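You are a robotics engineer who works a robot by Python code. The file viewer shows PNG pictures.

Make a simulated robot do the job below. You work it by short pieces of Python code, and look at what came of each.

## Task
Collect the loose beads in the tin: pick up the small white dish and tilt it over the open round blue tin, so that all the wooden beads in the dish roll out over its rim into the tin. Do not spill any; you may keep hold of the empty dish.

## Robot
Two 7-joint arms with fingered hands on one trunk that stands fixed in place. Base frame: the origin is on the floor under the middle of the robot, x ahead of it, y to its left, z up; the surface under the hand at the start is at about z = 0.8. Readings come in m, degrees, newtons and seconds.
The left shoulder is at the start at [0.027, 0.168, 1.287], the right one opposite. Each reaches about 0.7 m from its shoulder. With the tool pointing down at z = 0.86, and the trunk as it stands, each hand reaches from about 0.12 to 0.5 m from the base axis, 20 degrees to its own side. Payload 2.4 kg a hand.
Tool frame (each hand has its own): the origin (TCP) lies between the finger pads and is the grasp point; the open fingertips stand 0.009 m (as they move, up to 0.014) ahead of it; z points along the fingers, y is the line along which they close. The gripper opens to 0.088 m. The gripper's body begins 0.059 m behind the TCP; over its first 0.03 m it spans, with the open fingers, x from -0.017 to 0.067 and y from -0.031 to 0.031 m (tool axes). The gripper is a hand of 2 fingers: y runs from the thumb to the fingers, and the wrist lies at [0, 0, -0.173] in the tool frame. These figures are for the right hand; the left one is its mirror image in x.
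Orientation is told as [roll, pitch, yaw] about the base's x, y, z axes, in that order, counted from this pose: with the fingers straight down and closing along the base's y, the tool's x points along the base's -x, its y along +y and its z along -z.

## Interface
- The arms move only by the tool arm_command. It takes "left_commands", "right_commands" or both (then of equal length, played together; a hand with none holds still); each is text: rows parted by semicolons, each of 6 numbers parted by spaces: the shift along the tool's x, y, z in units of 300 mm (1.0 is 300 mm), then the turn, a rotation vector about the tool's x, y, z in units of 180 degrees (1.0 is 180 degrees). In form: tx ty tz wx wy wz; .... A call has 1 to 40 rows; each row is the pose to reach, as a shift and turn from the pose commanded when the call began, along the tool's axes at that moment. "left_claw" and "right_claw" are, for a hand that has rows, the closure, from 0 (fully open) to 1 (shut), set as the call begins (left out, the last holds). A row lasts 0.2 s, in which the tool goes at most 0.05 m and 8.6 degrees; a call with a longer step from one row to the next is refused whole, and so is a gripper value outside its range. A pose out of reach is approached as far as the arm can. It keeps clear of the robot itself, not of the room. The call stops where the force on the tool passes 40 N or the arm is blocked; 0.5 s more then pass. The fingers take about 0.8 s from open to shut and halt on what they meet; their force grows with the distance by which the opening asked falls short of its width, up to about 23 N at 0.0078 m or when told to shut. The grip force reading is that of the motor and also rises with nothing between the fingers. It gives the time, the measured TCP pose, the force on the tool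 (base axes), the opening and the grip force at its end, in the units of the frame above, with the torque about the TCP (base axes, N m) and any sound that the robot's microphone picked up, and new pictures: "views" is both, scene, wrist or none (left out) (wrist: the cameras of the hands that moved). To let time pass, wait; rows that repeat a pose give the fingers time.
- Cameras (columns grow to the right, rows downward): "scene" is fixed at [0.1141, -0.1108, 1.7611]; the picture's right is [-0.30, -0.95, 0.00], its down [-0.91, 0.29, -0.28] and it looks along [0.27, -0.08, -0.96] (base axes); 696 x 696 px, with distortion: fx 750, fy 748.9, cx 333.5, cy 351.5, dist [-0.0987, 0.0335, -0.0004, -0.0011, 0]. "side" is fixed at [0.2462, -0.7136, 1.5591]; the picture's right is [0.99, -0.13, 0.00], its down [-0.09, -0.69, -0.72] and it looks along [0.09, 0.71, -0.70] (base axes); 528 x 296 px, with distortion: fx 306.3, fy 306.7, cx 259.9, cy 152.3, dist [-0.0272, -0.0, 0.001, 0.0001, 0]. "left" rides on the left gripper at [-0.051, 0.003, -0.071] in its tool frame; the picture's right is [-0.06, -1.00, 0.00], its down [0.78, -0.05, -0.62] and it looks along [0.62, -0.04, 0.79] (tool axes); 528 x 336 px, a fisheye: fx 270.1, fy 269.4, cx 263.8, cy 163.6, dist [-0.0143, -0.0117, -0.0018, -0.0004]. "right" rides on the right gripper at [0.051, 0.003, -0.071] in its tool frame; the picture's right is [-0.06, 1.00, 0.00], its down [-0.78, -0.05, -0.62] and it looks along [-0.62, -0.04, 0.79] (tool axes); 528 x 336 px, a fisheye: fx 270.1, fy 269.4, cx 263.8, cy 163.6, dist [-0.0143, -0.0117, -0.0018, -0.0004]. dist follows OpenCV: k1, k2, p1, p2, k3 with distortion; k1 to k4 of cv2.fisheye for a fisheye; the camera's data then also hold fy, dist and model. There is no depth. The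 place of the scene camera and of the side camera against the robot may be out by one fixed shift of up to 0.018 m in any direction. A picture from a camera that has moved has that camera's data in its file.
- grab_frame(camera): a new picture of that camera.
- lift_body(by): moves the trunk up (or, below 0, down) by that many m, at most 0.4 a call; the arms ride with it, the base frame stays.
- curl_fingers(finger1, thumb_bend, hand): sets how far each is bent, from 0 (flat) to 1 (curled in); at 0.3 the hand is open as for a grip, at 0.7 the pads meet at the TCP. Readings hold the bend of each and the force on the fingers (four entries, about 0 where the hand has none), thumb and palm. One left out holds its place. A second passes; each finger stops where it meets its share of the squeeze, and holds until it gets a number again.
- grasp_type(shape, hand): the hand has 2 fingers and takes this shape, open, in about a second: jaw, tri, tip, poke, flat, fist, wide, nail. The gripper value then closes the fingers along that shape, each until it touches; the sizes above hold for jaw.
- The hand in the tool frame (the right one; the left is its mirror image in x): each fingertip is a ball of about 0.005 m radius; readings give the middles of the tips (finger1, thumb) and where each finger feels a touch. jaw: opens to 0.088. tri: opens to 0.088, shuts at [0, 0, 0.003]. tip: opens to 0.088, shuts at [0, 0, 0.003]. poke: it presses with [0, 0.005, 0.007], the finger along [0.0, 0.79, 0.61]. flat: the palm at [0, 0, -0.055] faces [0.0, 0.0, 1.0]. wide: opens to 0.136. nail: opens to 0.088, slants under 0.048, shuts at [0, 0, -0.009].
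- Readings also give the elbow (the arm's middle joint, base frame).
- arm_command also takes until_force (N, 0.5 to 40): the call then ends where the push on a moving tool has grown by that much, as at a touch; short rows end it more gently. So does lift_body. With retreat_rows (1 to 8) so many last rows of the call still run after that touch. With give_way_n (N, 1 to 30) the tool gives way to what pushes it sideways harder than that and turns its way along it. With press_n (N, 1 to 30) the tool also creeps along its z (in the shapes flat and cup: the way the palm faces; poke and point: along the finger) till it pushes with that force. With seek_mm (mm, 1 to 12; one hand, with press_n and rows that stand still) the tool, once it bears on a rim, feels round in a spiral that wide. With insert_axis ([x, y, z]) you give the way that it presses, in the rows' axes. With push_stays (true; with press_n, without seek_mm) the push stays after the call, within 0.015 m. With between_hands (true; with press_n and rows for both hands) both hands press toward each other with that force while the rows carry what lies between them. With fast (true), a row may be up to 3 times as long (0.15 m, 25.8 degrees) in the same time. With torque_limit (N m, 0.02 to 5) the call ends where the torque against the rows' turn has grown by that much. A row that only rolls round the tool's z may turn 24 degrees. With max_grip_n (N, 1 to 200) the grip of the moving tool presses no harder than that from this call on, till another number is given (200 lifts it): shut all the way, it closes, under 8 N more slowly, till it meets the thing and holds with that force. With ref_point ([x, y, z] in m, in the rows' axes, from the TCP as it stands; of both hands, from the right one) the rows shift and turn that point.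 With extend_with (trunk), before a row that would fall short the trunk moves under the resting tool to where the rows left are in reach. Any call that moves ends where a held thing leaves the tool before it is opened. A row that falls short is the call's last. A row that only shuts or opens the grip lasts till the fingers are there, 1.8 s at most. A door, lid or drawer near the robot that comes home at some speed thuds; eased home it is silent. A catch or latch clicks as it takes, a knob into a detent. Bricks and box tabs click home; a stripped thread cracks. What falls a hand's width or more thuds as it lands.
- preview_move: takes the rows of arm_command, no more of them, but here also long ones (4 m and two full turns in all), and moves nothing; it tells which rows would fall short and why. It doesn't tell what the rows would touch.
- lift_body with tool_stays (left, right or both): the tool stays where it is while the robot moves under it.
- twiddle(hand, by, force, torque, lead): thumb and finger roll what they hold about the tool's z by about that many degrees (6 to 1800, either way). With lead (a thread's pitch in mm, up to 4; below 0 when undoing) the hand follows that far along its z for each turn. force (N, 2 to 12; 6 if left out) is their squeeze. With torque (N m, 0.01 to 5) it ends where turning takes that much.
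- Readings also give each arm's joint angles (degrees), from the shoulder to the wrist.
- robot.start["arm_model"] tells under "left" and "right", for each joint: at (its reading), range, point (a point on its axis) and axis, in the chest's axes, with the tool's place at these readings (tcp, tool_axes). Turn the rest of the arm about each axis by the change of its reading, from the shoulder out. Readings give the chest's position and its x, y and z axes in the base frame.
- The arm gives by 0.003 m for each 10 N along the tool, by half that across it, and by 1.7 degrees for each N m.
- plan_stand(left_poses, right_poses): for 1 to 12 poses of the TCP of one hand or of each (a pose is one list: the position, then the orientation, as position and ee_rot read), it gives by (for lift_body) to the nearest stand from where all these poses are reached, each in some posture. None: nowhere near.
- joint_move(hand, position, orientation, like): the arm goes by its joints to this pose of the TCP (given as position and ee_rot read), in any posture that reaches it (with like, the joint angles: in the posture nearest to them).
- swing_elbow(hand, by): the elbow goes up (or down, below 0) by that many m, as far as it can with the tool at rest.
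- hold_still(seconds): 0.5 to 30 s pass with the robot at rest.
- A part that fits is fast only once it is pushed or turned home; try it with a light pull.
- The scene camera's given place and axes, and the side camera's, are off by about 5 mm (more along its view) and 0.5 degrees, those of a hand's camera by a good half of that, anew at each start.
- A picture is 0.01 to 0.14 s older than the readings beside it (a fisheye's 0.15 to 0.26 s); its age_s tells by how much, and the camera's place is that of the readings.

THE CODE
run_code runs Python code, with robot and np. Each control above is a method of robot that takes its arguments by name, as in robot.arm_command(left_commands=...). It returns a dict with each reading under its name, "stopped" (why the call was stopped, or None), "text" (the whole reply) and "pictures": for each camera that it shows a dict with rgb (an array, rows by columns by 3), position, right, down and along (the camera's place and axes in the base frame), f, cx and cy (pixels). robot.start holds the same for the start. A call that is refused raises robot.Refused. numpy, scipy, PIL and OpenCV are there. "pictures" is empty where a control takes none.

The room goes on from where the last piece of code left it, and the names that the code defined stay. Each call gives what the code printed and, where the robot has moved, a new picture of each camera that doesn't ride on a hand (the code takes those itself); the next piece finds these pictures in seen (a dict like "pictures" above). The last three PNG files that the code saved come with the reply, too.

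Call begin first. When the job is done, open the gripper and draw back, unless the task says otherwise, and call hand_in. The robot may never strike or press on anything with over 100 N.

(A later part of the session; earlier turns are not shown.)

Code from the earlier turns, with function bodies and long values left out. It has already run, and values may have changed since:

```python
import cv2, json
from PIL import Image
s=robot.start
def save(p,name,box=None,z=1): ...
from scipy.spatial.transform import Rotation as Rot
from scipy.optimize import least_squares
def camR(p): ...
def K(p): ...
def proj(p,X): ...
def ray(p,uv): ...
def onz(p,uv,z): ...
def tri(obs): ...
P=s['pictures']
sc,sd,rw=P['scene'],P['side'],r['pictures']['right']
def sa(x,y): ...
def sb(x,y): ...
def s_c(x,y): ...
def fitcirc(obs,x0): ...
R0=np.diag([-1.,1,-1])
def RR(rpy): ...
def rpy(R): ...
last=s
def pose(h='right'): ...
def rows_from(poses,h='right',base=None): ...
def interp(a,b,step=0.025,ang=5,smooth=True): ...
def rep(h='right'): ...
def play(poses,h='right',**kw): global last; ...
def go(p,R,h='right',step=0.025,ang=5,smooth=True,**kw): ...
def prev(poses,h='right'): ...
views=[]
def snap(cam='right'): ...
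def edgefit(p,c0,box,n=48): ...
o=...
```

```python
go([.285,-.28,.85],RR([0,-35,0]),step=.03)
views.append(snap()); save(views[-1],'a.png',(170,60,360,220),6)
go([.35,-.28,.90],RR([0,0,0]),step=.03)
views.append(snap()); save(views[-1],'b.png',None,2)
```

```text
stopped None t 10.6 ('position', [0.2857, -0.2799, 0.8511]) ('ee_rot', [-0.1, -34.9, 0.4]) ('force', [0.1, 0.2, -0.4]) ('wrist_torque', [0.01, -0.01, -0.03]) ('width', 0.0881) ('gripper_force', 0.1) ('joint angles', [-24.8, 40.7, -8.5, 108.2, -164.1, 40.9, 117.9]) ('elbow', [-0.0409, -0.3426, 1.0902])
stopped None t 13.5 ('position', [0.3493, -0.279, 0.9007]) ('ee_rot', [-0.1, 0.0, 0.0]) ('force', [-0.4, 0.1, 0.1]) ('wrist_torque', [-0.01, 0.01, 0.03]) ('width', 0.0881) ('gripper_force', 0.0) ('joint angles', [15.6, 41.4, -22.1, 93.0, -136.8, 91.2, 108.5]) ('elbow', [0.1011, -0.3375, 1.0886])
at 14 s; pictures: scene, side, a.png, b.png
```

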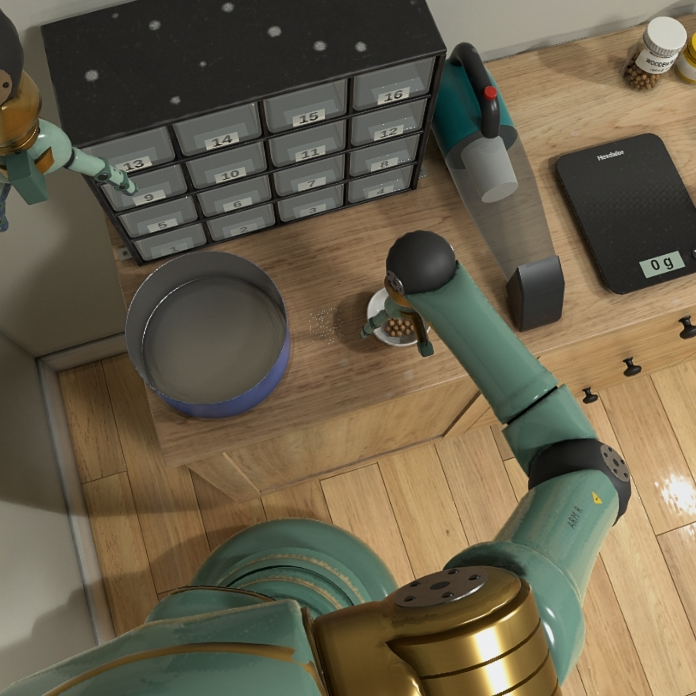

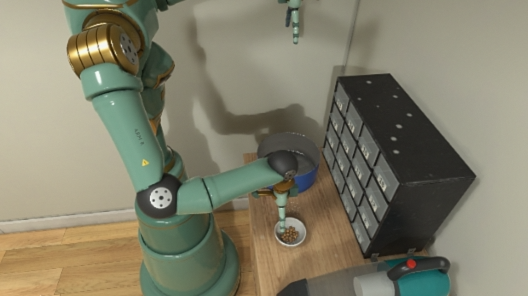

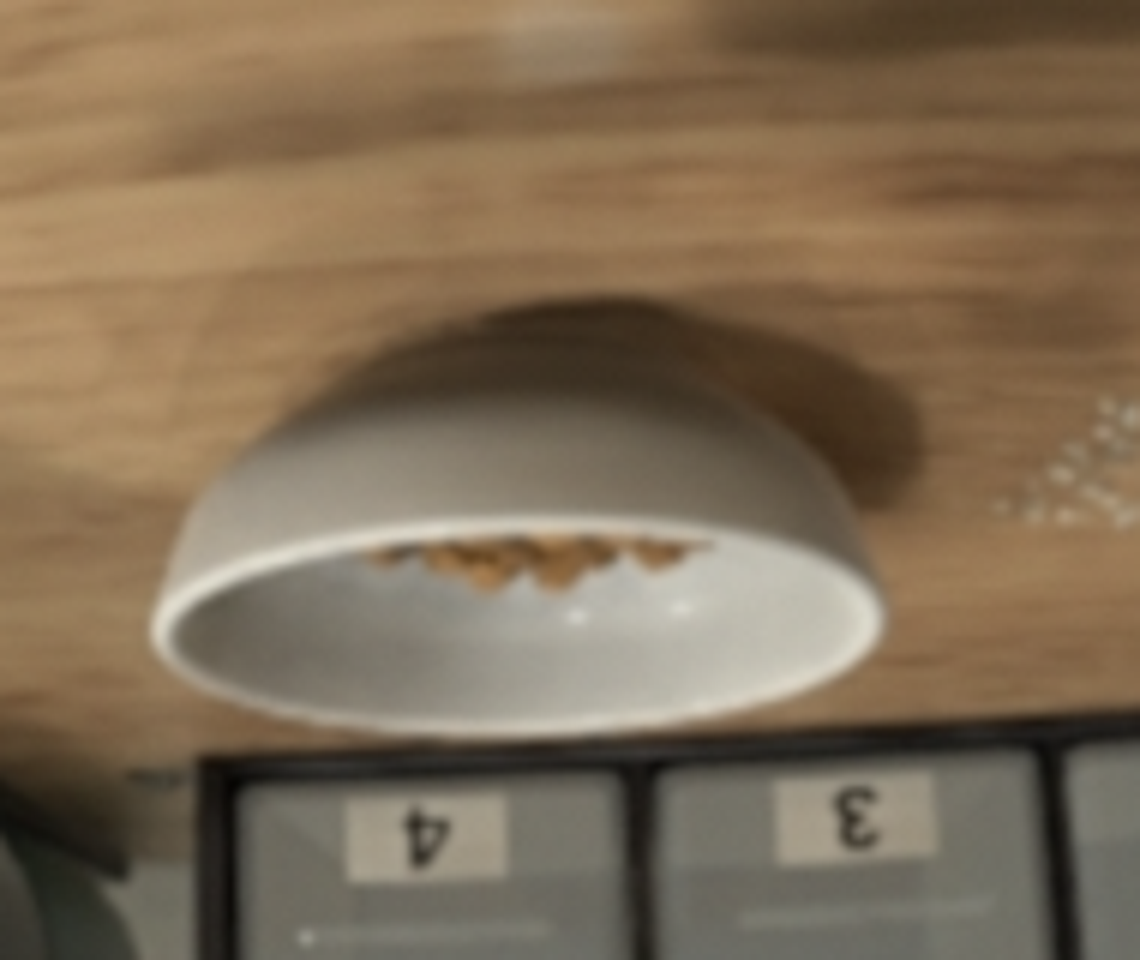

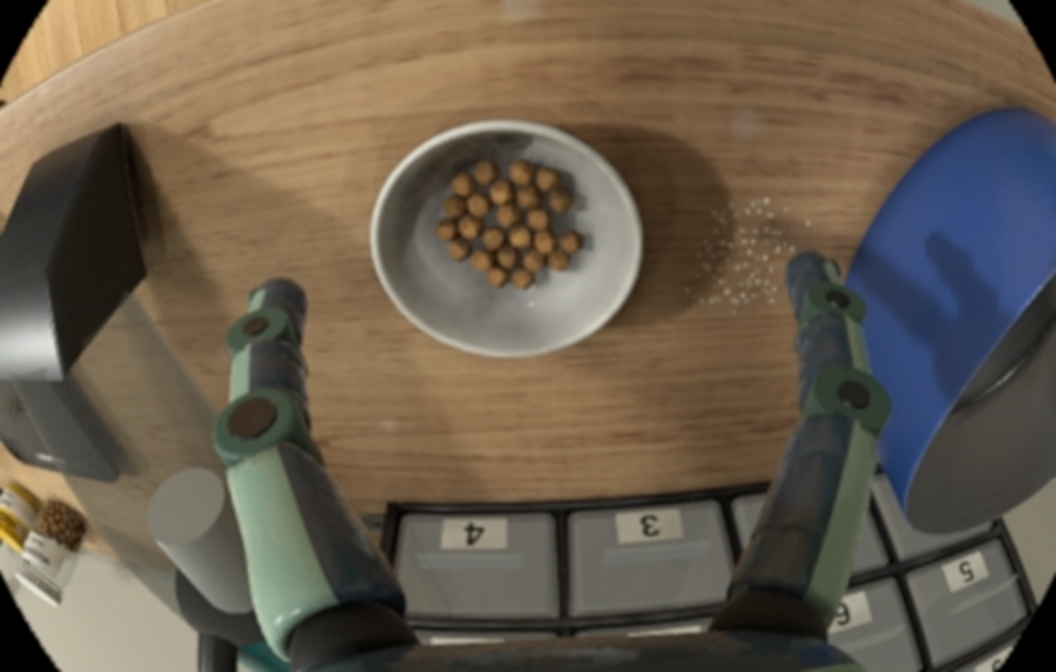

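```python
def zz(box,z): return lambda x,y:(box[0]+(x+.5)/z-.5,box[1]+(y+.5)/z-.5)
f3=zz((150,50),5); f4=zz((170,60),6)
def fitc_px(obs,x0):
    th=np.linspace(0,2*np.pi,1500)
    def res(x):
        C=np.c_[x[0]+x[3]*np.cos(th),x[1]+x[3]*np.sin(th),0*th+x[2]]; out=[]
        for p,uv in obs:
            q=proj(p,C); t=np.gradient(q,axis=0); t/=np.linalg.norm(t,axis=1)[:,None]
            for u in uv:
                i=np.argmin(np.linalg.norm(q-u,axis=1)); d=u-q[i]; out.append(t[i,0]*d[1]-t[i,1]*d[0])
        return np.array(out)
    f=least_squares(res,x0,diff_step=1e-4); return f.x,np.round(f.fun,1)
o=[(views[3],[f3(*q) for q in [(190,460),(520,245),(858,460),(540,682),(270,312),(780,318),(290,620),(780,603)]]),
   (views[4],[f4(*q) for q in [(163,632),(560,523),(875,618),(500,728),(300,553),(780,545),(290,703),(760,695)]]),
   (views[5],[s_c(*q) for q in [(374,238),(505,123),(640,238),(508,354),(412,155),(600,153),(415,322),(600,322)]])]
D,e=fitc_px(o,[.38,-.285,.83,.04]);print(D,e)
# silhouette points -> wall profile
for q in [(175,560),(200,505),(240,460),(290,420),(850,535),(820,475),(770,425),(720,385)]:
    d=ray(views[4],f4(*q))[0]; c=views[4]['position']; t=((D[:2]-c[:2])@d[:2])/(d[:2]@d[:2]); X=c+t*d
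    print(q,round(np.hypot(*(X[:2]-D[:2])),4),round(X[2],4))
ot=[(rw,[s_c(*q) for q in [(810,200),(905,97),(964,170),(870,277),(835,135)]]),
    (views[0],[s_c(*q) for q in [(921,420),(945,355),(1000,270),(950,463),(1020,440)]]),
    (views[5],[s_c(*q) for q in [(907,510),(930,435),(990,350),(945,533),(1020,510)]]),
    (P['left'],[s_c(*q) for q in [(473,30),(595,140),(718,35),(510,108),(680,108)]])]
T,e=fitc_px(ot,[.42,-.05,.89,.1]);print(T,e)
def overlay(p,circs,name,z=2):
    im=cv2.resize(p['rgb'],None,fx=z,fy=z,interpolation=cv2.INTER_CUBIC).copy()
    th=np.linspace(0,2*np.pi,90)
    for x in circs:
        for u in proj(p,np.c_[x[0]+x[3]*np.cos(th),x[1]+x[3]*np.sin(th),0*th+x[2]]):
            cv2.circle(im,tuple(int(round((v+.5)*z-.5)) for v in u),1,(255,0,0),-1)
    Image.fromarray(im).save(name)
overlay(rw,[D,T,[T[0],T[1],.8,T[3]]],'a.png');overlay(views[5],[D,T,[T[0],T[1],.8,T[3]]],'b.png')
print('cab top',onz(sc,[(445,52),(60,145)],1.05), tri([(rw,s_c(567,518)),(sc,(445,52)),(sd,(381,148))]))
```

```text
[ 0.37876362 -0.28737787  0.82990081  0.04084419] [ 0.3  1.2 -1.5 -1.5  2.9  1.1 -1.1 -2.3 -0.1 -1.5 -1.3  0.6 -1.6 -1.
 -0.4  0.5 -1.  -1.6  1.3  1.4 -1.4  1.4  1.   1.6]
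(175, 560) 0.0398 0.8218
(200, 505) 0.0372 0.8149
(240, 460) 0.0328 0.8088
(290, 420) 0.0271 0.8031
(850, 535) 0.0378 0.8209
(820, 475) 0.0351 0.8131
(770, 425) 0.0298 0.8059
(720, 385) 0.0243 0.7998
[ 0.41936071 -0.05107962  0.88457522  0.09559106] [-0.6  0.8  1.3 -0.9 -0.1 -0.4 -0.7  0.4 -0.1  1.2 -0.7  1.4  0.8 -0.6
  2.6 -0.4 -1.1  1.  -0.5 -0.9]
cab top [[ 0.61034359 -0.40318838  1.05      ]
 [ 0.62622002  0.03957078  1.05      ]] (array([ 0.5150721 , -0.3569977 ,  1.15693953]), [array([19.3, 29.1]), array([ 5.4, 17.5]), array([-0.5, 14.6])])
at 14 s; pictures: a.png, b.png
```

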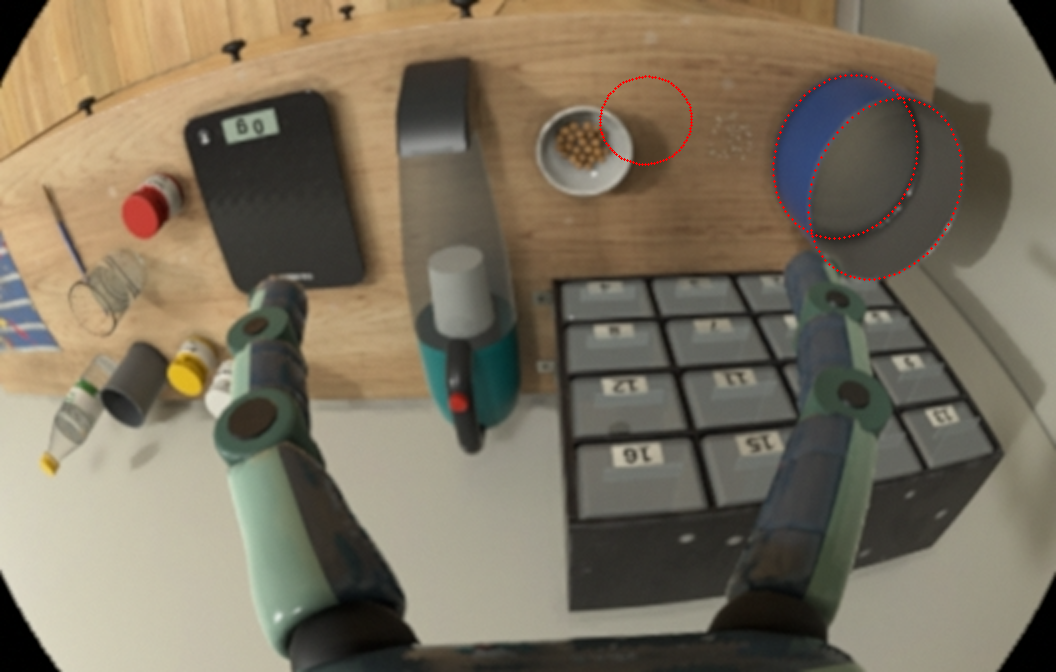

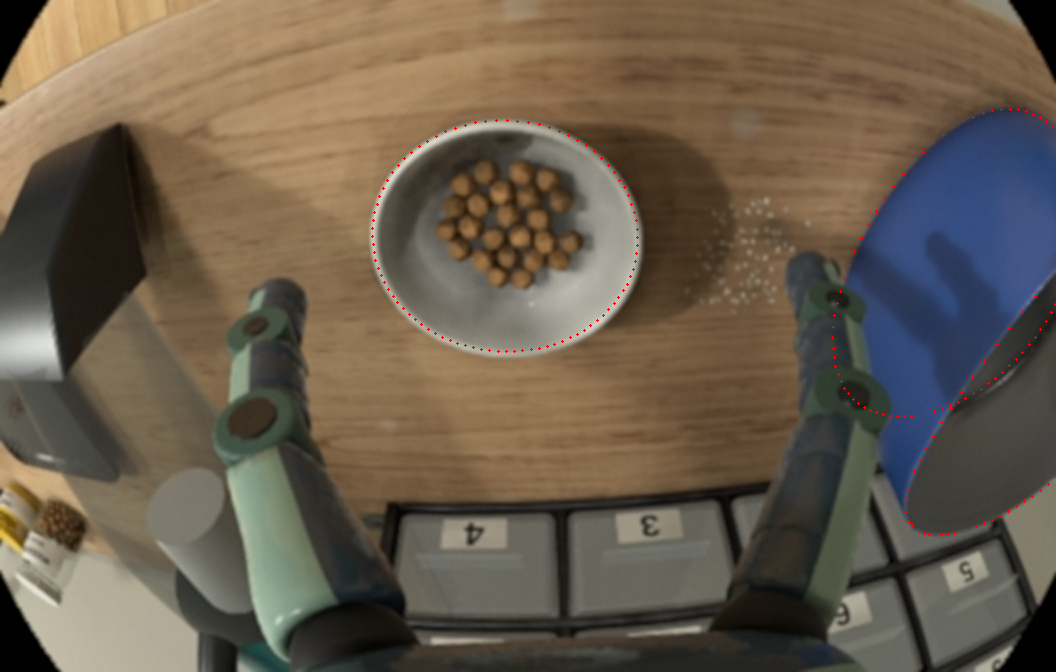

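```python
YAW=-25; LEAN=-17
def Rz(a): return Rot.from_euler('z',a,degrees=True).as_matrix()
def Rx(a): return Rot.from_euler('x',a,degrees=True).as_matrix()
u=Rz(YAW)@[0,1,0]
Rg=RR([LEAN,0,YAW]); pg=np.array([D[0],D[1],0.8205])+0.0378*u
lip_t=Rg.T@(np.array([D[0],D[1],.83])-0.042*u-pg); print(pg,lip_t)
def pourpose(th,s_,z,yaw=YAW):
    R=RR([LEAN+th,0,yaw]); L=np.array([T[0],T[1],z])+s_*(Rz(yaw)@[0,1,0]); return L-R@lip_t,R
path=[(pg-0.05*Rg[:,2],Rg),(pg,Rg),(pg+[0,0,.11],Rg),pourpose(10,-.04,.935),pourpose(25,-.03,.87),pourpose(40,-.02,.845),pourpose(70,0,.84),pourpose(95,0.005,.845)]
for p,R in path: print(p.round(3),(p-0.173*R[:,2]).round(3))
for k in (2,4,6,8): prev(path[:k])
p,R=pose()
play([(p,R)]*5,right_claw=0.8)
print(last['right_fingertips'],last['right_bend'])
save(snap(),'a.png',None,2)
```

```text
[ 0.39473859 -0.25311943  0.8205    ] [ 1.20391148e-17 -7.90906507e-02  1.42463669e-02]
[ 0.401 -0.24   0.868] [ 0.422 -0.194  1.034]
[ 0.395 -0.253  0.82 ] [ 0.416 -0.207  0.986]
[ 0.395 -0.253  0.93 ] [ 0.416 -0.207  1.096]
[ 0.436 -0.015  0.94 ] [0.445 0.004 1.111]
[ 0.439 -0.009  0.895] [ 0.429 -0.031  1.066]
[ 0.439 -0.008  0.889] [ 0.411 -0.07   1.048]
[ 0.435 -0.018  0.912] [ 0.376 -0.143  1.016]
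[ 0.423 -0.044  0.925] [ 0.351 -0.198  0.961]
every row is in reach
right fingertips at the last pose, as now bent (base frame): [[0.414, -0.212, 0.803], [0.374, -0.298, 0.832]]
every row is in reach
right fingertips at the last pose, as now bent (base frame): [[0.458, 0.028, 0.931], [0.416, -0.061, 0.943]]
every row is in reach
right fingertips at the last pose, as now bent (base frame): [[0.46, 0.033, 0.905], [0.421, -0.049, 0.867]]
every row is in reach
right fingertips at the last pose, as now bent (base frame): [[0.429, -0.032, 0.973], [0.42, -0.052, 0.876]]
stopped None t 16.6 ('position', [0.3494, -0.2791, 0.9007]) ('ee_rot', [-0.1, 0.0, -0.1]) ('force', [-0.5, -0.2, 0.2]) ('wrist_torque', [0.02, -0.01, -0.03]) ('width', 0.018) ('gripper_force', 0.1) ('joint angles', [15.6, 41.4, -22.1, 93.0, -136.8, 91.2, 108.5]) ('elbow', [0.1011, -0.3375, 1.0886])
[[-0.0002, 0.013, 0.0042], [0.0003, -0.0155, 0.0031]] [0.62, 0.61]
at 17 s; pictures: scene, side, a.png
```

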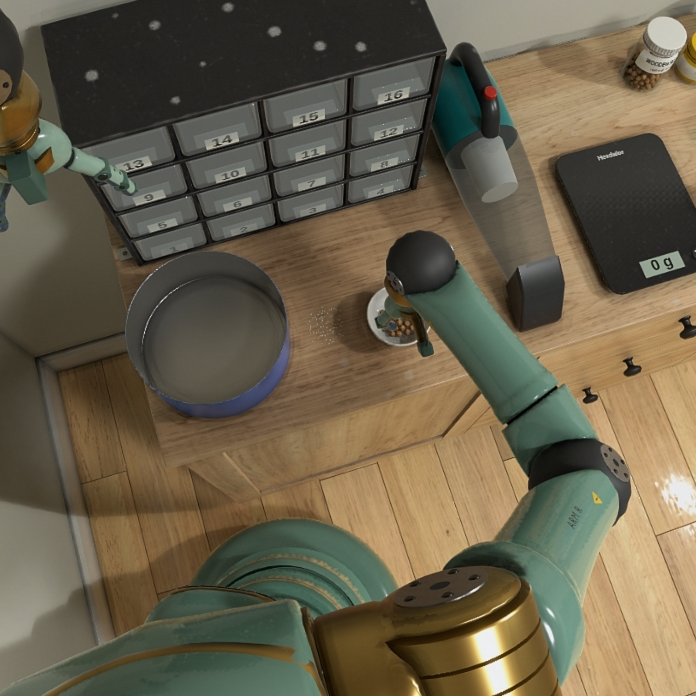

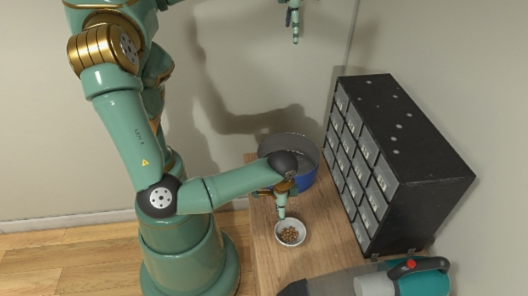

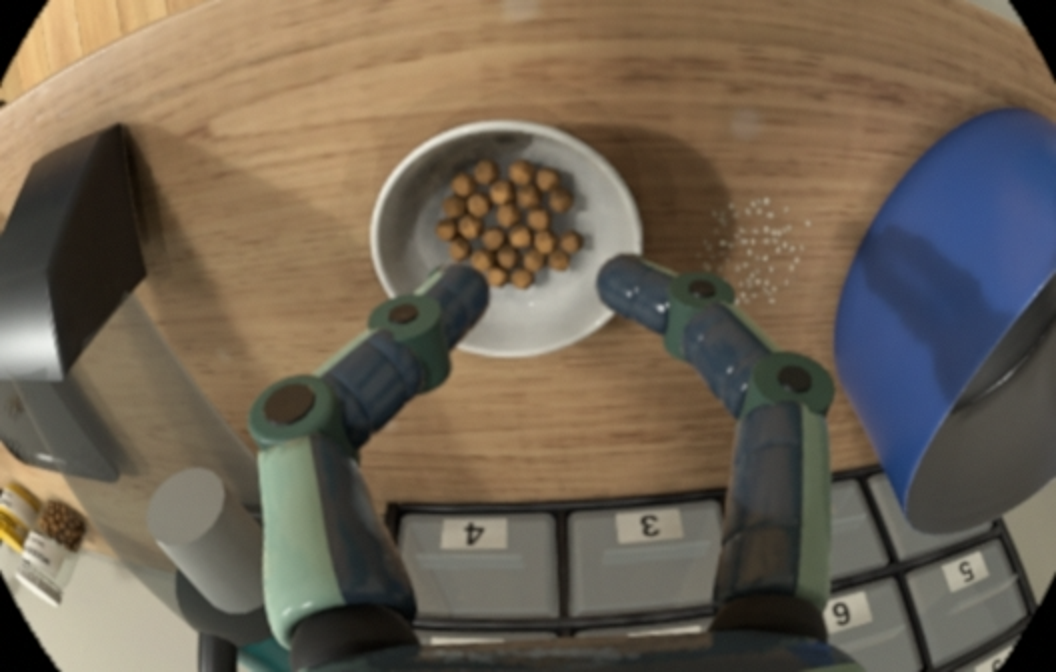

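```python
LEAN=-20
Rg=RR([LEAN,0,YAW]); pg=np.array([D[0],D[1],0.8225])+0.0382*u
lip_t=Rg.T@(np.array([D[0],D[1],.83])-0.042*u-pg)
go(pg-0.035*Rg[:,2],Rg,step=.02)
v=snap(); views.append(v); overlay(v,[D],'a.png')
```

```text
stopped None t 19.5 ('position', [0.4015, -0.242, 0.855]) ('ee_rot', [-19.7, 0.4, -25.0]) ('force', [0.1, -0.3, -0.4]) ('wrist_torque', [0.01, 0.01, 0.0]) ('width', 0.018) ('gripper_force', 0.1) ('joint angles', [40.1, 25.9, -51.7, 60.2, -146.4, 90.9, 140.6]) ('elbow', [0.1981, -0.2649, 1.1017])
at 20 s; pictures: scene, side, a.png
```

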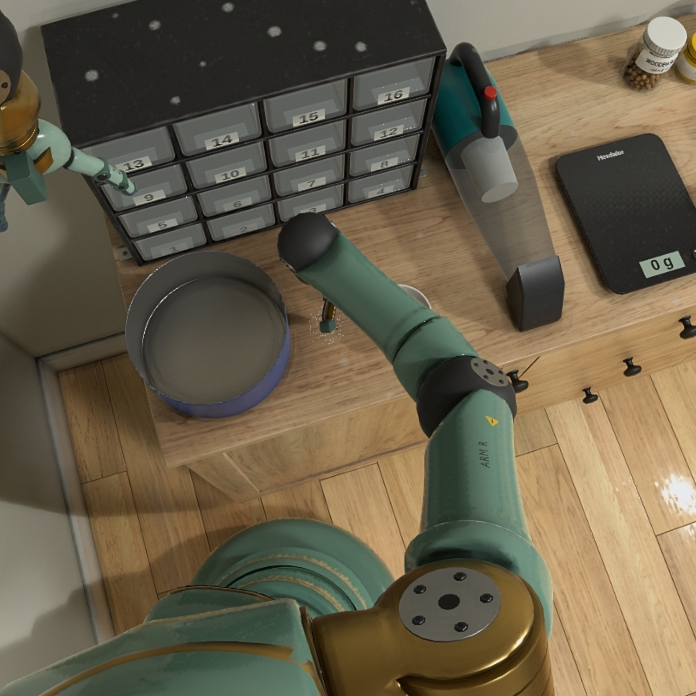

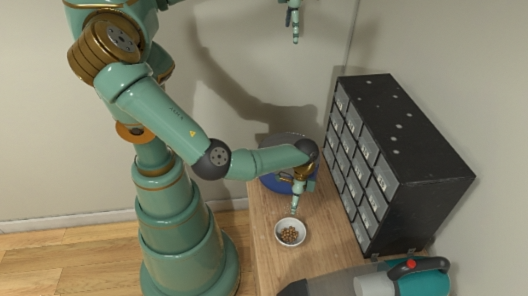

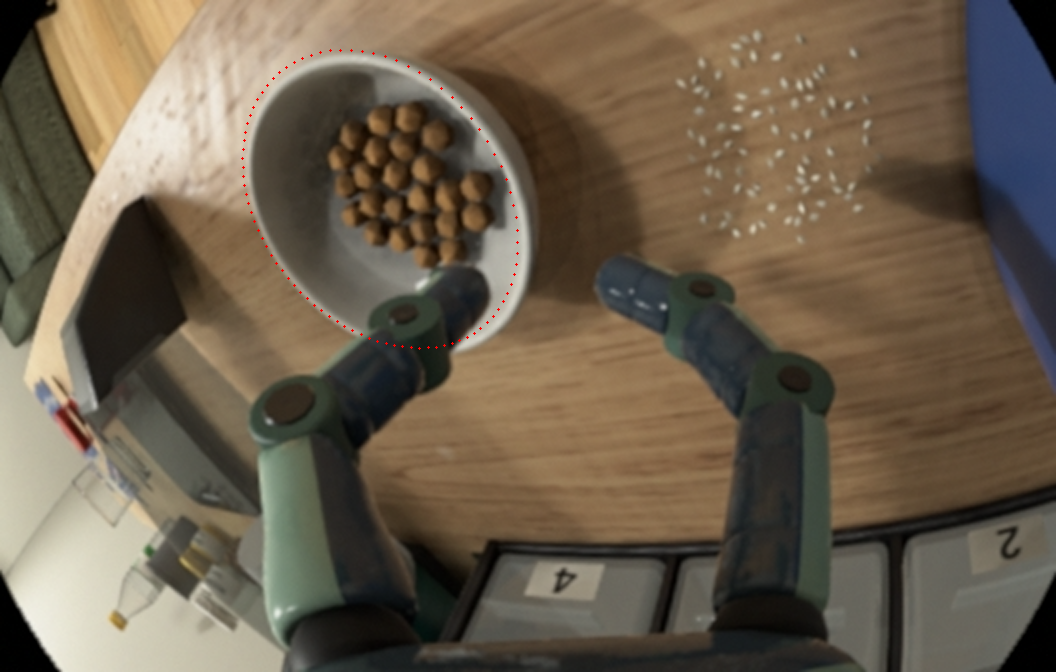

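```python
p,R=pose()
print((proj(v,[p+R@np.array(t) for t in last['right_fingertips']])+.25)*2)
pts=[s_c(*q) for q in [(250,165),(268,93),(350,57),(430,78),(495,145),(527,240),(512,310),(480,343),(330,315),(275,245)]]
Q=onz(v,pts,.83)
f=least_squares(lambda x:np.hypot(Q[:,0]-x[0],Q[:,1]-x[1])-x[2],[.38,-.287,.04]);print(f.x,(f.fun*1000).round(1))
print(fitc_px([(v,pts)]+o,[.38,-.285,.83,.04]))
```

```text
[[594.13241916 292.69771487]
 [432.09467393 302.38113963]]
[ 0.38105971 -0.28523066  0.04044121] [ 0.3  1.3 -0.4 -0.  -0.5 -0.4  0.1  0.8  0.2 -1.5]
(array([ 0.38083604, -0.28738965,  0.82851882,  0.04145901]), array([-1. ,  0.6, -1.9, -0.1, -0.5,  0.2,  1.2,  2. , -0.5, -2.6,  0.6,
        1.7, -1.7, -1.8,  3.4,  1.3, -1.2, -2.7,  0.2, -2.9, -1.1,  1.4,
       -2.9, -2.3,  0.5,  1.3, -0.8,  0.2,  0.9, -0.2,  0.2,  2.4, -0.1,
        0.1]))
at 20 s; pictures: none, as the robot has not moved
```

```python
Cn=np.array([[-0.06,1.0,0.0],[-0.78,-0.05,-0.62],[-0.62,-0.04,0.79]])
p,R=pose()
Ct=camR(v)@R; ct=R.T@(v['position']-p); print(Ct.round(4),ct.round(4))
def adj(pic,x):
    Rt=camR(pic).T@Ct   # tool axes in base
    q=dict(pic); q['position']=pic['position']+Rt@x[:3]
    M=(Rt@Rot.from_rotvec(x[3:6]).as_matrix()@Ct.T).T
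    q['right'],q['down'],q['along']=M; return q
save(v,'a.png',(180,100,360,200),6); save(views[1],'b.png',(100,100,460,200),3.5)
```

```text
[[-6.250e-02  9.981e-01  2.000e-04]
 [-7.835e-01 -4.880e-02 -6.195e-01]
 [-6.183e-01 -3.900e-02  7.850e-01]] [ 0.0539  0.0048 -0.0734]
at 20 s; pictures: a.png, b.png
```

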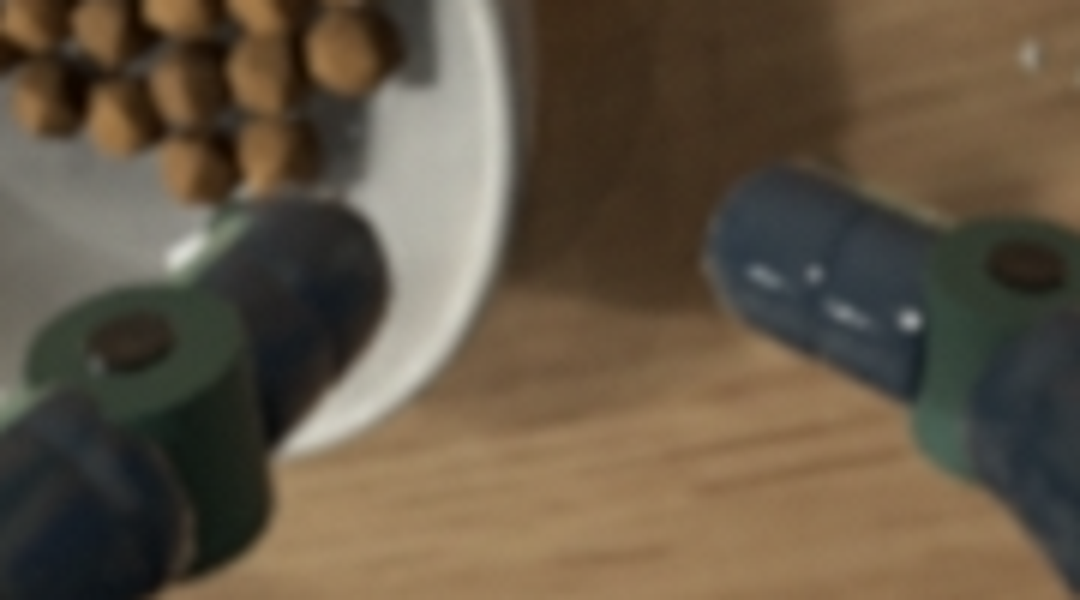

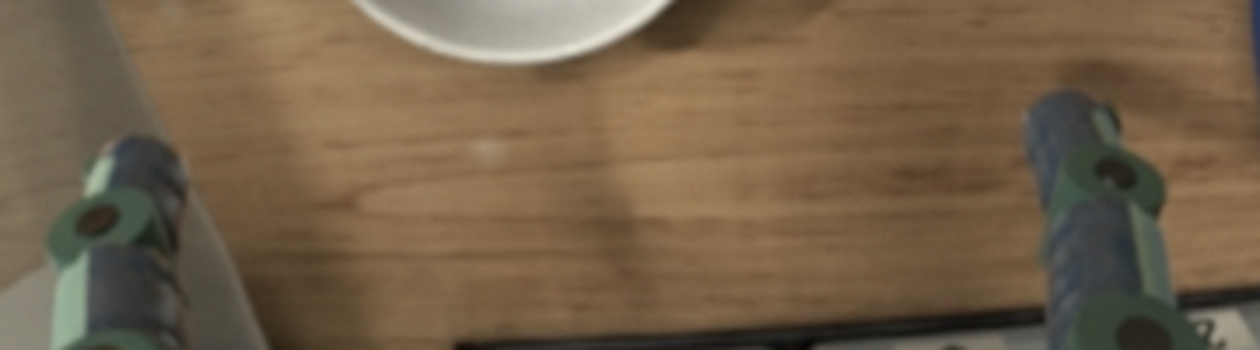

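```python
last=robot.hold_still(seconds=0.5); rep()
g=robot.grab_frame(camera='right'); v=g['pictures']['right']; print(g['text'])
p,R=pose()
print((camR(v)@R).round(4),(R.T@(v['position']-p)).round(4), v['position'], views[-1]['position'])
print((proj(v,[p+R@np.array(t) for t in last['right_fingertips']])+.25)*2,last['right_fingertips'])
print('target',pg-0.035*Rg[:,2])
```

```text
stopped None t 20.5 ('position', [0.4014, -0.242, 0.855]) ('ee_rot', [-19.7, 0.4, -25.0]) ('force', [-0.5, -0.1, 0.4]) ('wrist_torque', [0.03, 0.02, 0.01]) ('width', 0.018) ('gripper_force', 0.0) ('joint angles', [40.1, 25.9, -51.6, 60.2, -146.4, 90.9, 140.5]) ('elbow', [0.1925, -0.2659, 1.1006])
taken
[[-6.250e-02  9.981e-01  3.000e-04]
 [-7.835e-01 -4.880e-02 -6.194e-01]
 [-6.182e-01 -3.900e-02  7.851e-01]] [ 0.0539  0.0048 -0.0734] [ 0.3654 -0.1929  0.9229] [ 0.3655 -0.1929  0.9229]
[[594.17324173 292.74251492]
 [432.13453533 302.41898495]] [[-0.0002, 0.013, 0.0042], [0.0003, -0.0155, 0.0031]]
target [ 0.39996668 -0.24190777  0.85538924]
at 21 s; pictures: scene, side
```

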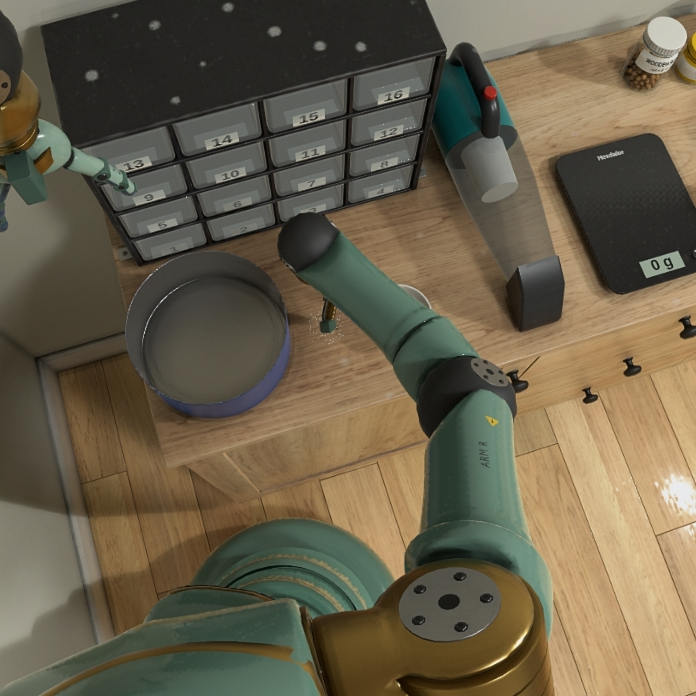

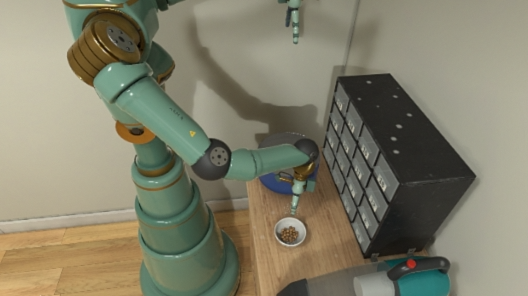

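```python
def toolcam(x):
    M=(Rot.from_rotvec(x[3:6]).as_matrix()@Ct.T).T
    q=dict(v); q['position']=np.array([.051,.003,-.071])+x[:3]; q['right'],q['down'],q['along']=M; return q
tips=np.array([[0,0.013,0.0042],[0,-0.0155,0.0031],[0,.0487,.004],[0,-.0496,.0033]])
uv=np.array([(310.4,139.6),(230.9,145.7),(404.8,136.8),(141.4,149.6)])
f=least_squares(lambda x:np.r_[(proj(toolcam(x),tips)-uv).ravel()/1.5,x[:3]/.003,x[3:]/.006],np.zeros(6)+1e-5)
xc=f.x; print(xc.round(4),(proj(toolcam(xc),tips)-uv).round(1))
def fixcam(pic,p,R):
    t=toolcam(xc); q=dict(pic); q['position']=p+R@t['position']
    for k in ('right','down','along'): q[k]=R@t[k]
    return q
vv=fixcam(v,p,R)
print(fitc_px([(vv,pts)],[.38,-.285,.83,.04]))
for z in (.827,.829,.831):
    Q=onz(vv,pts,z)
    f=least_squares(lambda x:np.hypot(Q[:,0]-x[0],Q[:,1]-x[1])-x[2],[.38,-.287,.04]);print(z,f.x,(f.fun*1000).round(1))
print(fitc_px([(adj(a,xc),b) for a,b in o+[(v,pts)]],[.38,-.285,.83,.04]))
print(fitc_px([(adj(a,xc),b) for a,b in ot[:3]],T))
```

```text
[ 0.0004 -0.0033 -0.0023  0.0022 -0.0004 -0.0004] [[ 1.5 -0.3]
 [-1.4 -0.6]
 [-0.6  0.1]
 [ 0.1  1. ]]
(array([ 0.40457155, -0.43010533,  0.69322215,  0.10142127]), array([-0.1,  1.9, -0.8,  0.4, -0.6, -0.5,  0.2,  1.1, -0.4, -2. ]))
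0.827 [ 0.38193508 -0.29559558  0.04253586] [ 0.4  1.3 -0.5 -0.  -0.5 -0.4  0.1  0.8  0.2 -1.5]
0.829 [ 0.38160018 -0.29359897  0.04166253] [ 0.4  1.3 -0.5 -0.  -0.5 -0.4  0.1  0.8  0.2 -1.5]
0.831 [ 0.38126528 -0.29160237  0.0407892 ] [ 0.4  1.3 -0.5 -0.  -0.5 -0.4  0.1  0.8  0.2 -1.5]
(array([ 0.38010637, -0.29089525,  0.83038454,  0.04176057]), array([ 0.3,  1.1, -2.2, -1.8,  2.9,  0.8, -1.2, -2.9,  0. , -2.3, -1.7,
        1. , -2.4, -1.8,  0.1,  0.7, -1.1, -1.3,  0.4,  0.4, -1. ,  1.2,
        0.3,  0.4,  0.1,  2.1, -0.5,  0.9,  0.1,  0.2,  1. ,  1.8, -0.1,
       -1.8]))
(array([ 0.41723017, -0.05400037,  0.88697184,  0.09671074]), array([-0.3, -0.6,  0. , -0.8, -0.4, -0.1, -0.6,  0. , -0.1,  0.7, -0.3,
        1.4,  0.5, -0.7,  2.2]))
at 21 s; pictures: none, as the robot has not moved
```

```python
D=np.array([.381,-.292,.830,.041]); T=np.array([.417,-.054,.887,.096])
pg=np.array([D[0],D[1],0.8225])+0.0385*u
go(pg-0.02*Rg[:,2],Rg,step=.01)
go(pg,Rg,step=.005,until_force=3)
print(pg,last['right_finger forces'])
v=snap(); overlay(fixcam(v,*pose()),[D],'a.png')
```

```text
stopped None t 21.4 ('position', [0.3988, -0.2511, 0.8406]) ('ee_rot', [-20.1, -0.3, -25.0]) ('force', [0.3, -0.4, -1.1]) ('wrist_torque', [-0.04, -0.03, -0.01]) ('width', 0.018) ('gripper_force', 0.0) ('joint angles', [39.7, 25.5, -52.1, 56.6, -147.1, 87.5, 139.4]) ('elbow', [0.1957, -0.2646, 1.1018])
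stopped None t 23.2 ('position', [0.3974, -0.2575, 0.8239]) ('ee_rot', [-20.1, -0.4, -25.0]) ('force', [0.6, 0.0, 0.8]) ('wrist_torque', [0.04, 0.01, 0.01]) ('width', 0.018) ('gripper_force', 0.0) ('joint angles', [39.8, 23.7, -52.6, 50.2, -147.5, 82.8, 137.5]) ('elbow', [0.1945, -0.2551, 1.0984])
[ 0.3972708  -0.25710715  0.8225    ] [0.1, 0.1, 0.0, 0.0, 0.0, 0.0]
at 24 s; pictures: scene, side, a.png
```

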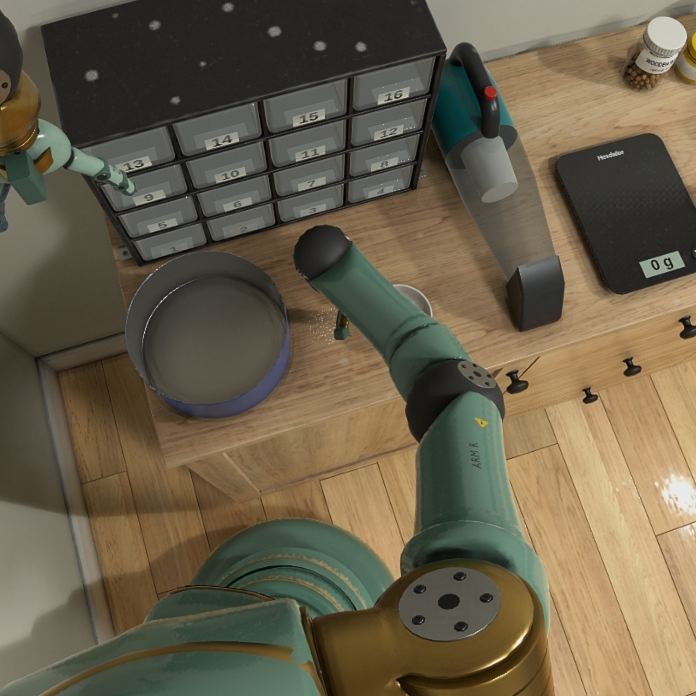

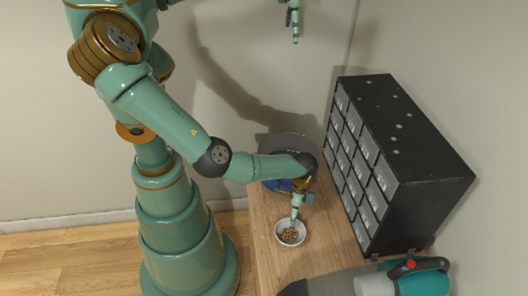

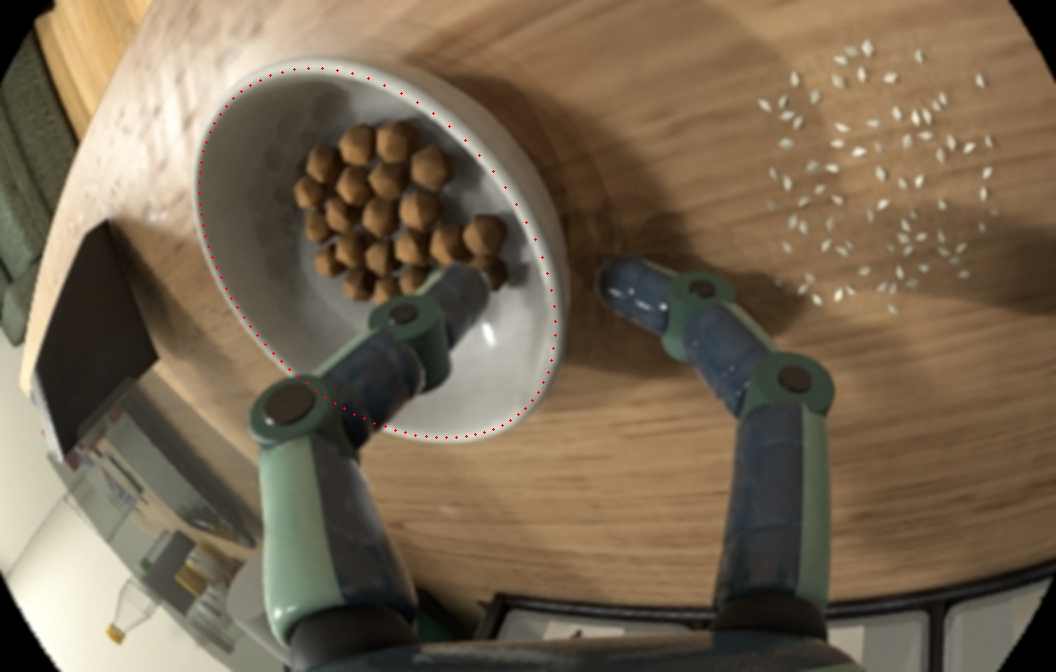

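```python
p,R=pose()
pp=p+R@np.array([0,0.001,0.0012])
play([(pp,R)]*3)
p,R=pose()
play([(p,R)]*6,right_claw=1.0,max_grip_n=6)
print(last['right_finger forces'],last['right_fingertips'])
v=snap(); overlay(fixcam(v,*pose()),[D],'a.png')
```

```text
stopped None t 24.4 ('position', [0.3981, -0.2571, 0.8224]) ('ee_rot', [-20.1, -0.3, -25.0]) ('force', [0.1, 0.2, -0.8]) ('wrist_torque', [0.02, -0.04, 0.0]) ('width', 0.018) ('gripper_force', 0.0) ('joint angles', [39.9, 23.4, -52.7, 49.4, -147.6, 82.4, 137.4]) ('elbow', [0.2021, -0.2551, 1.0962])
stopped None t 26.6 ('position', [0.3981, -0.257, 0.8223]) ('ee_rot', [-20.1, -0.3, -25.0]) ('force', [-0.4, 0.6, -0.3]) ('wrist_torque', [0.02, -0.06, 0.0]) ('width', 0.0021) ('gripper_force', 6.5) ('joint angles', [39.9, 23.4, -52.6, 49.4, -147.5, 82.4, 137.4]) ('elbow', [0.2021, -0.2551, 1.0962])
[5.2, 0.0, 0.1, 0.0, 4.6, 0.0] [[0.0001, 0.0038, 0.0026], [0.0001, -0.0066, 0.0031]]
at 27 s; pictures: scene, side, a.png
```

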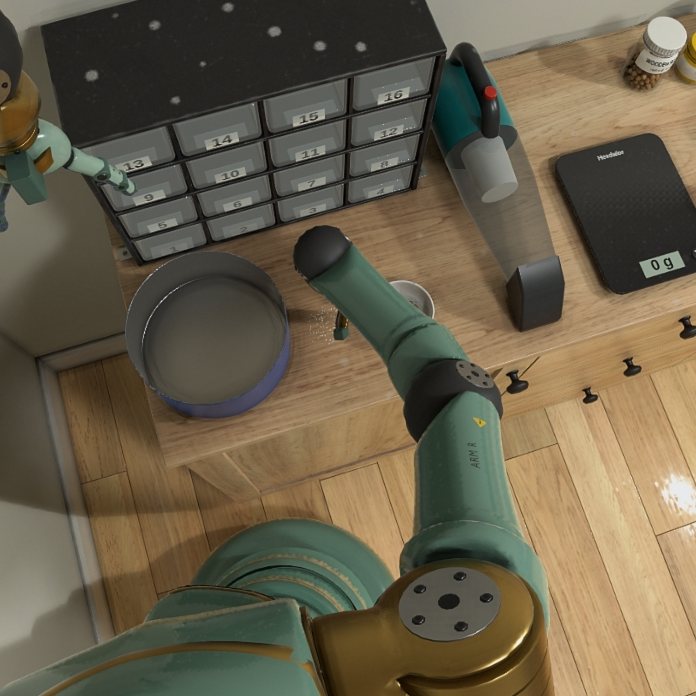

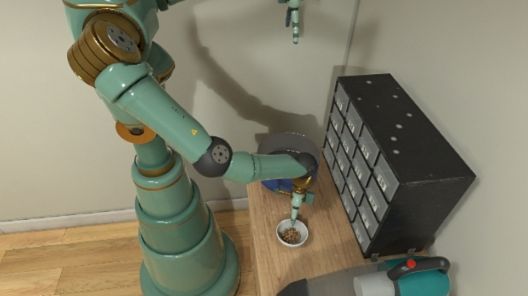

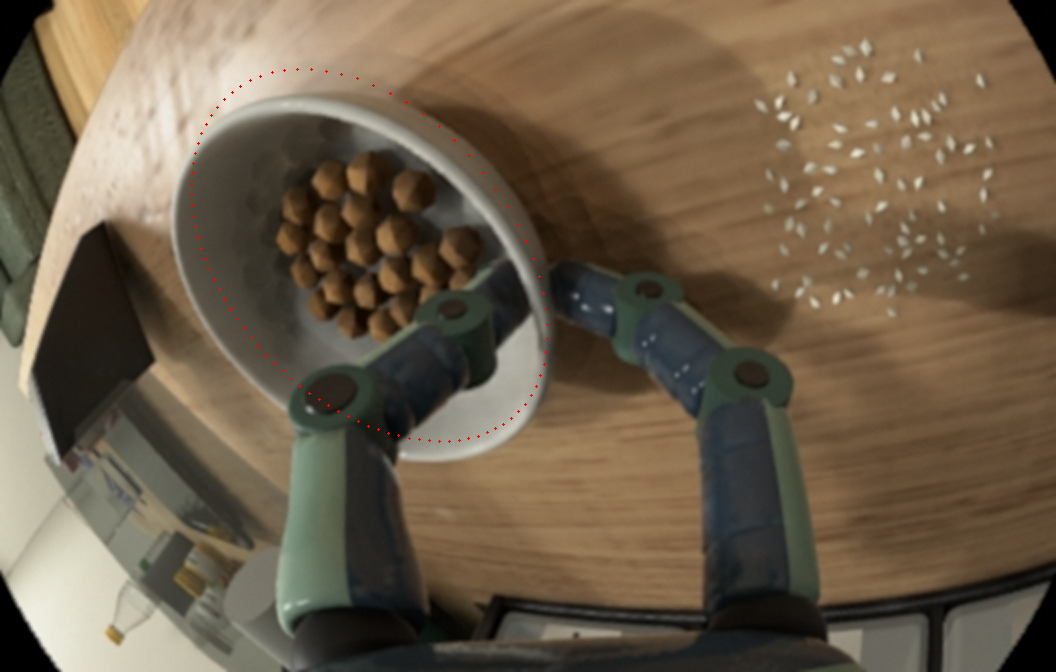

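```python
p,R=pose()
play([(p,R)]*4,right_claw=1.0,max_grip_n=18)
print(last['right_finger forces'],last['right_fingertips'])
v=snap(); overlay(fixcam(v,*pose()),[D],'a.png')
go(p+[0,0,.015],R,step=.004)
last=robot.hold_still(seconds=1.0); rep()
print(last['right_finger forces'],last['right_fingertips'])
v=snap(); save(v,'b.png',None,2)
```

```text
stopped None t 28.0 ('position', [0.3981, -0.2571, 0.8222]) ('ee_rot', [-20.1, -0.3, -25.0]) ('force', [-0.2, 0.2, -0.3]) ('wrist_torque', [0.03, -0.02, 0.01]) ('width', 0.0022) ('gripper_force', 17.7) ('joint angles', [39.9, 23.4, -52.6, 49.4, -147.5, 82.4, 137.4]) ('elbow', [0.2021, -0.2551, 1.0962])
[15.3, 0.0, 0.0, 0.1, 14.0, 0.1] [[0.0001, 0.0038, 0.0026], [0.0002, -0.0028, 0.0008]]
stopped None t 30.0 ('position', [0.3969, -0.2567, 0.8376]) ('ee_rot', [-20.0, -0.1, -25.0]) ('force', [0.0, 0.3, -0.5]) ('wrist_torque', [0.06, 0.0, -0.02]) ('width', 0.0016) ('gripper_force', 18.1) ('joint angles', [39.3, 25.9, -52.2, 55.8, -146.9, 86.2, 138.9]) ('elbow', [0.196, -0.2661, 1.0972])
stopped None t 31.0 ('position', [0.3969, -0.2568, 0.8375]) ('ee_rot', [-20.1, -0.1, -25.0]) ('force', [0.5, 0.1, -0.6]) ('wrist_torque', [0.03, -0.01, -0.01]) ('width', 0.0012) ('gripper_force', 18.4) ('joint angles', [39.3, 25.9, -52.2, 55.8, -146.9, 86.2, 138.9]) ('elbow', [0.196, -0.2661, 1.0972])
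[15.3, 0.1, 0.1, 0.1, 15.4, 0.1] [[0.0001, 0.0038, 0.0026], [0.0003, -0.0044, 0.0014]]
at 32 s; pictures: scene, side, a.png, b.png
```

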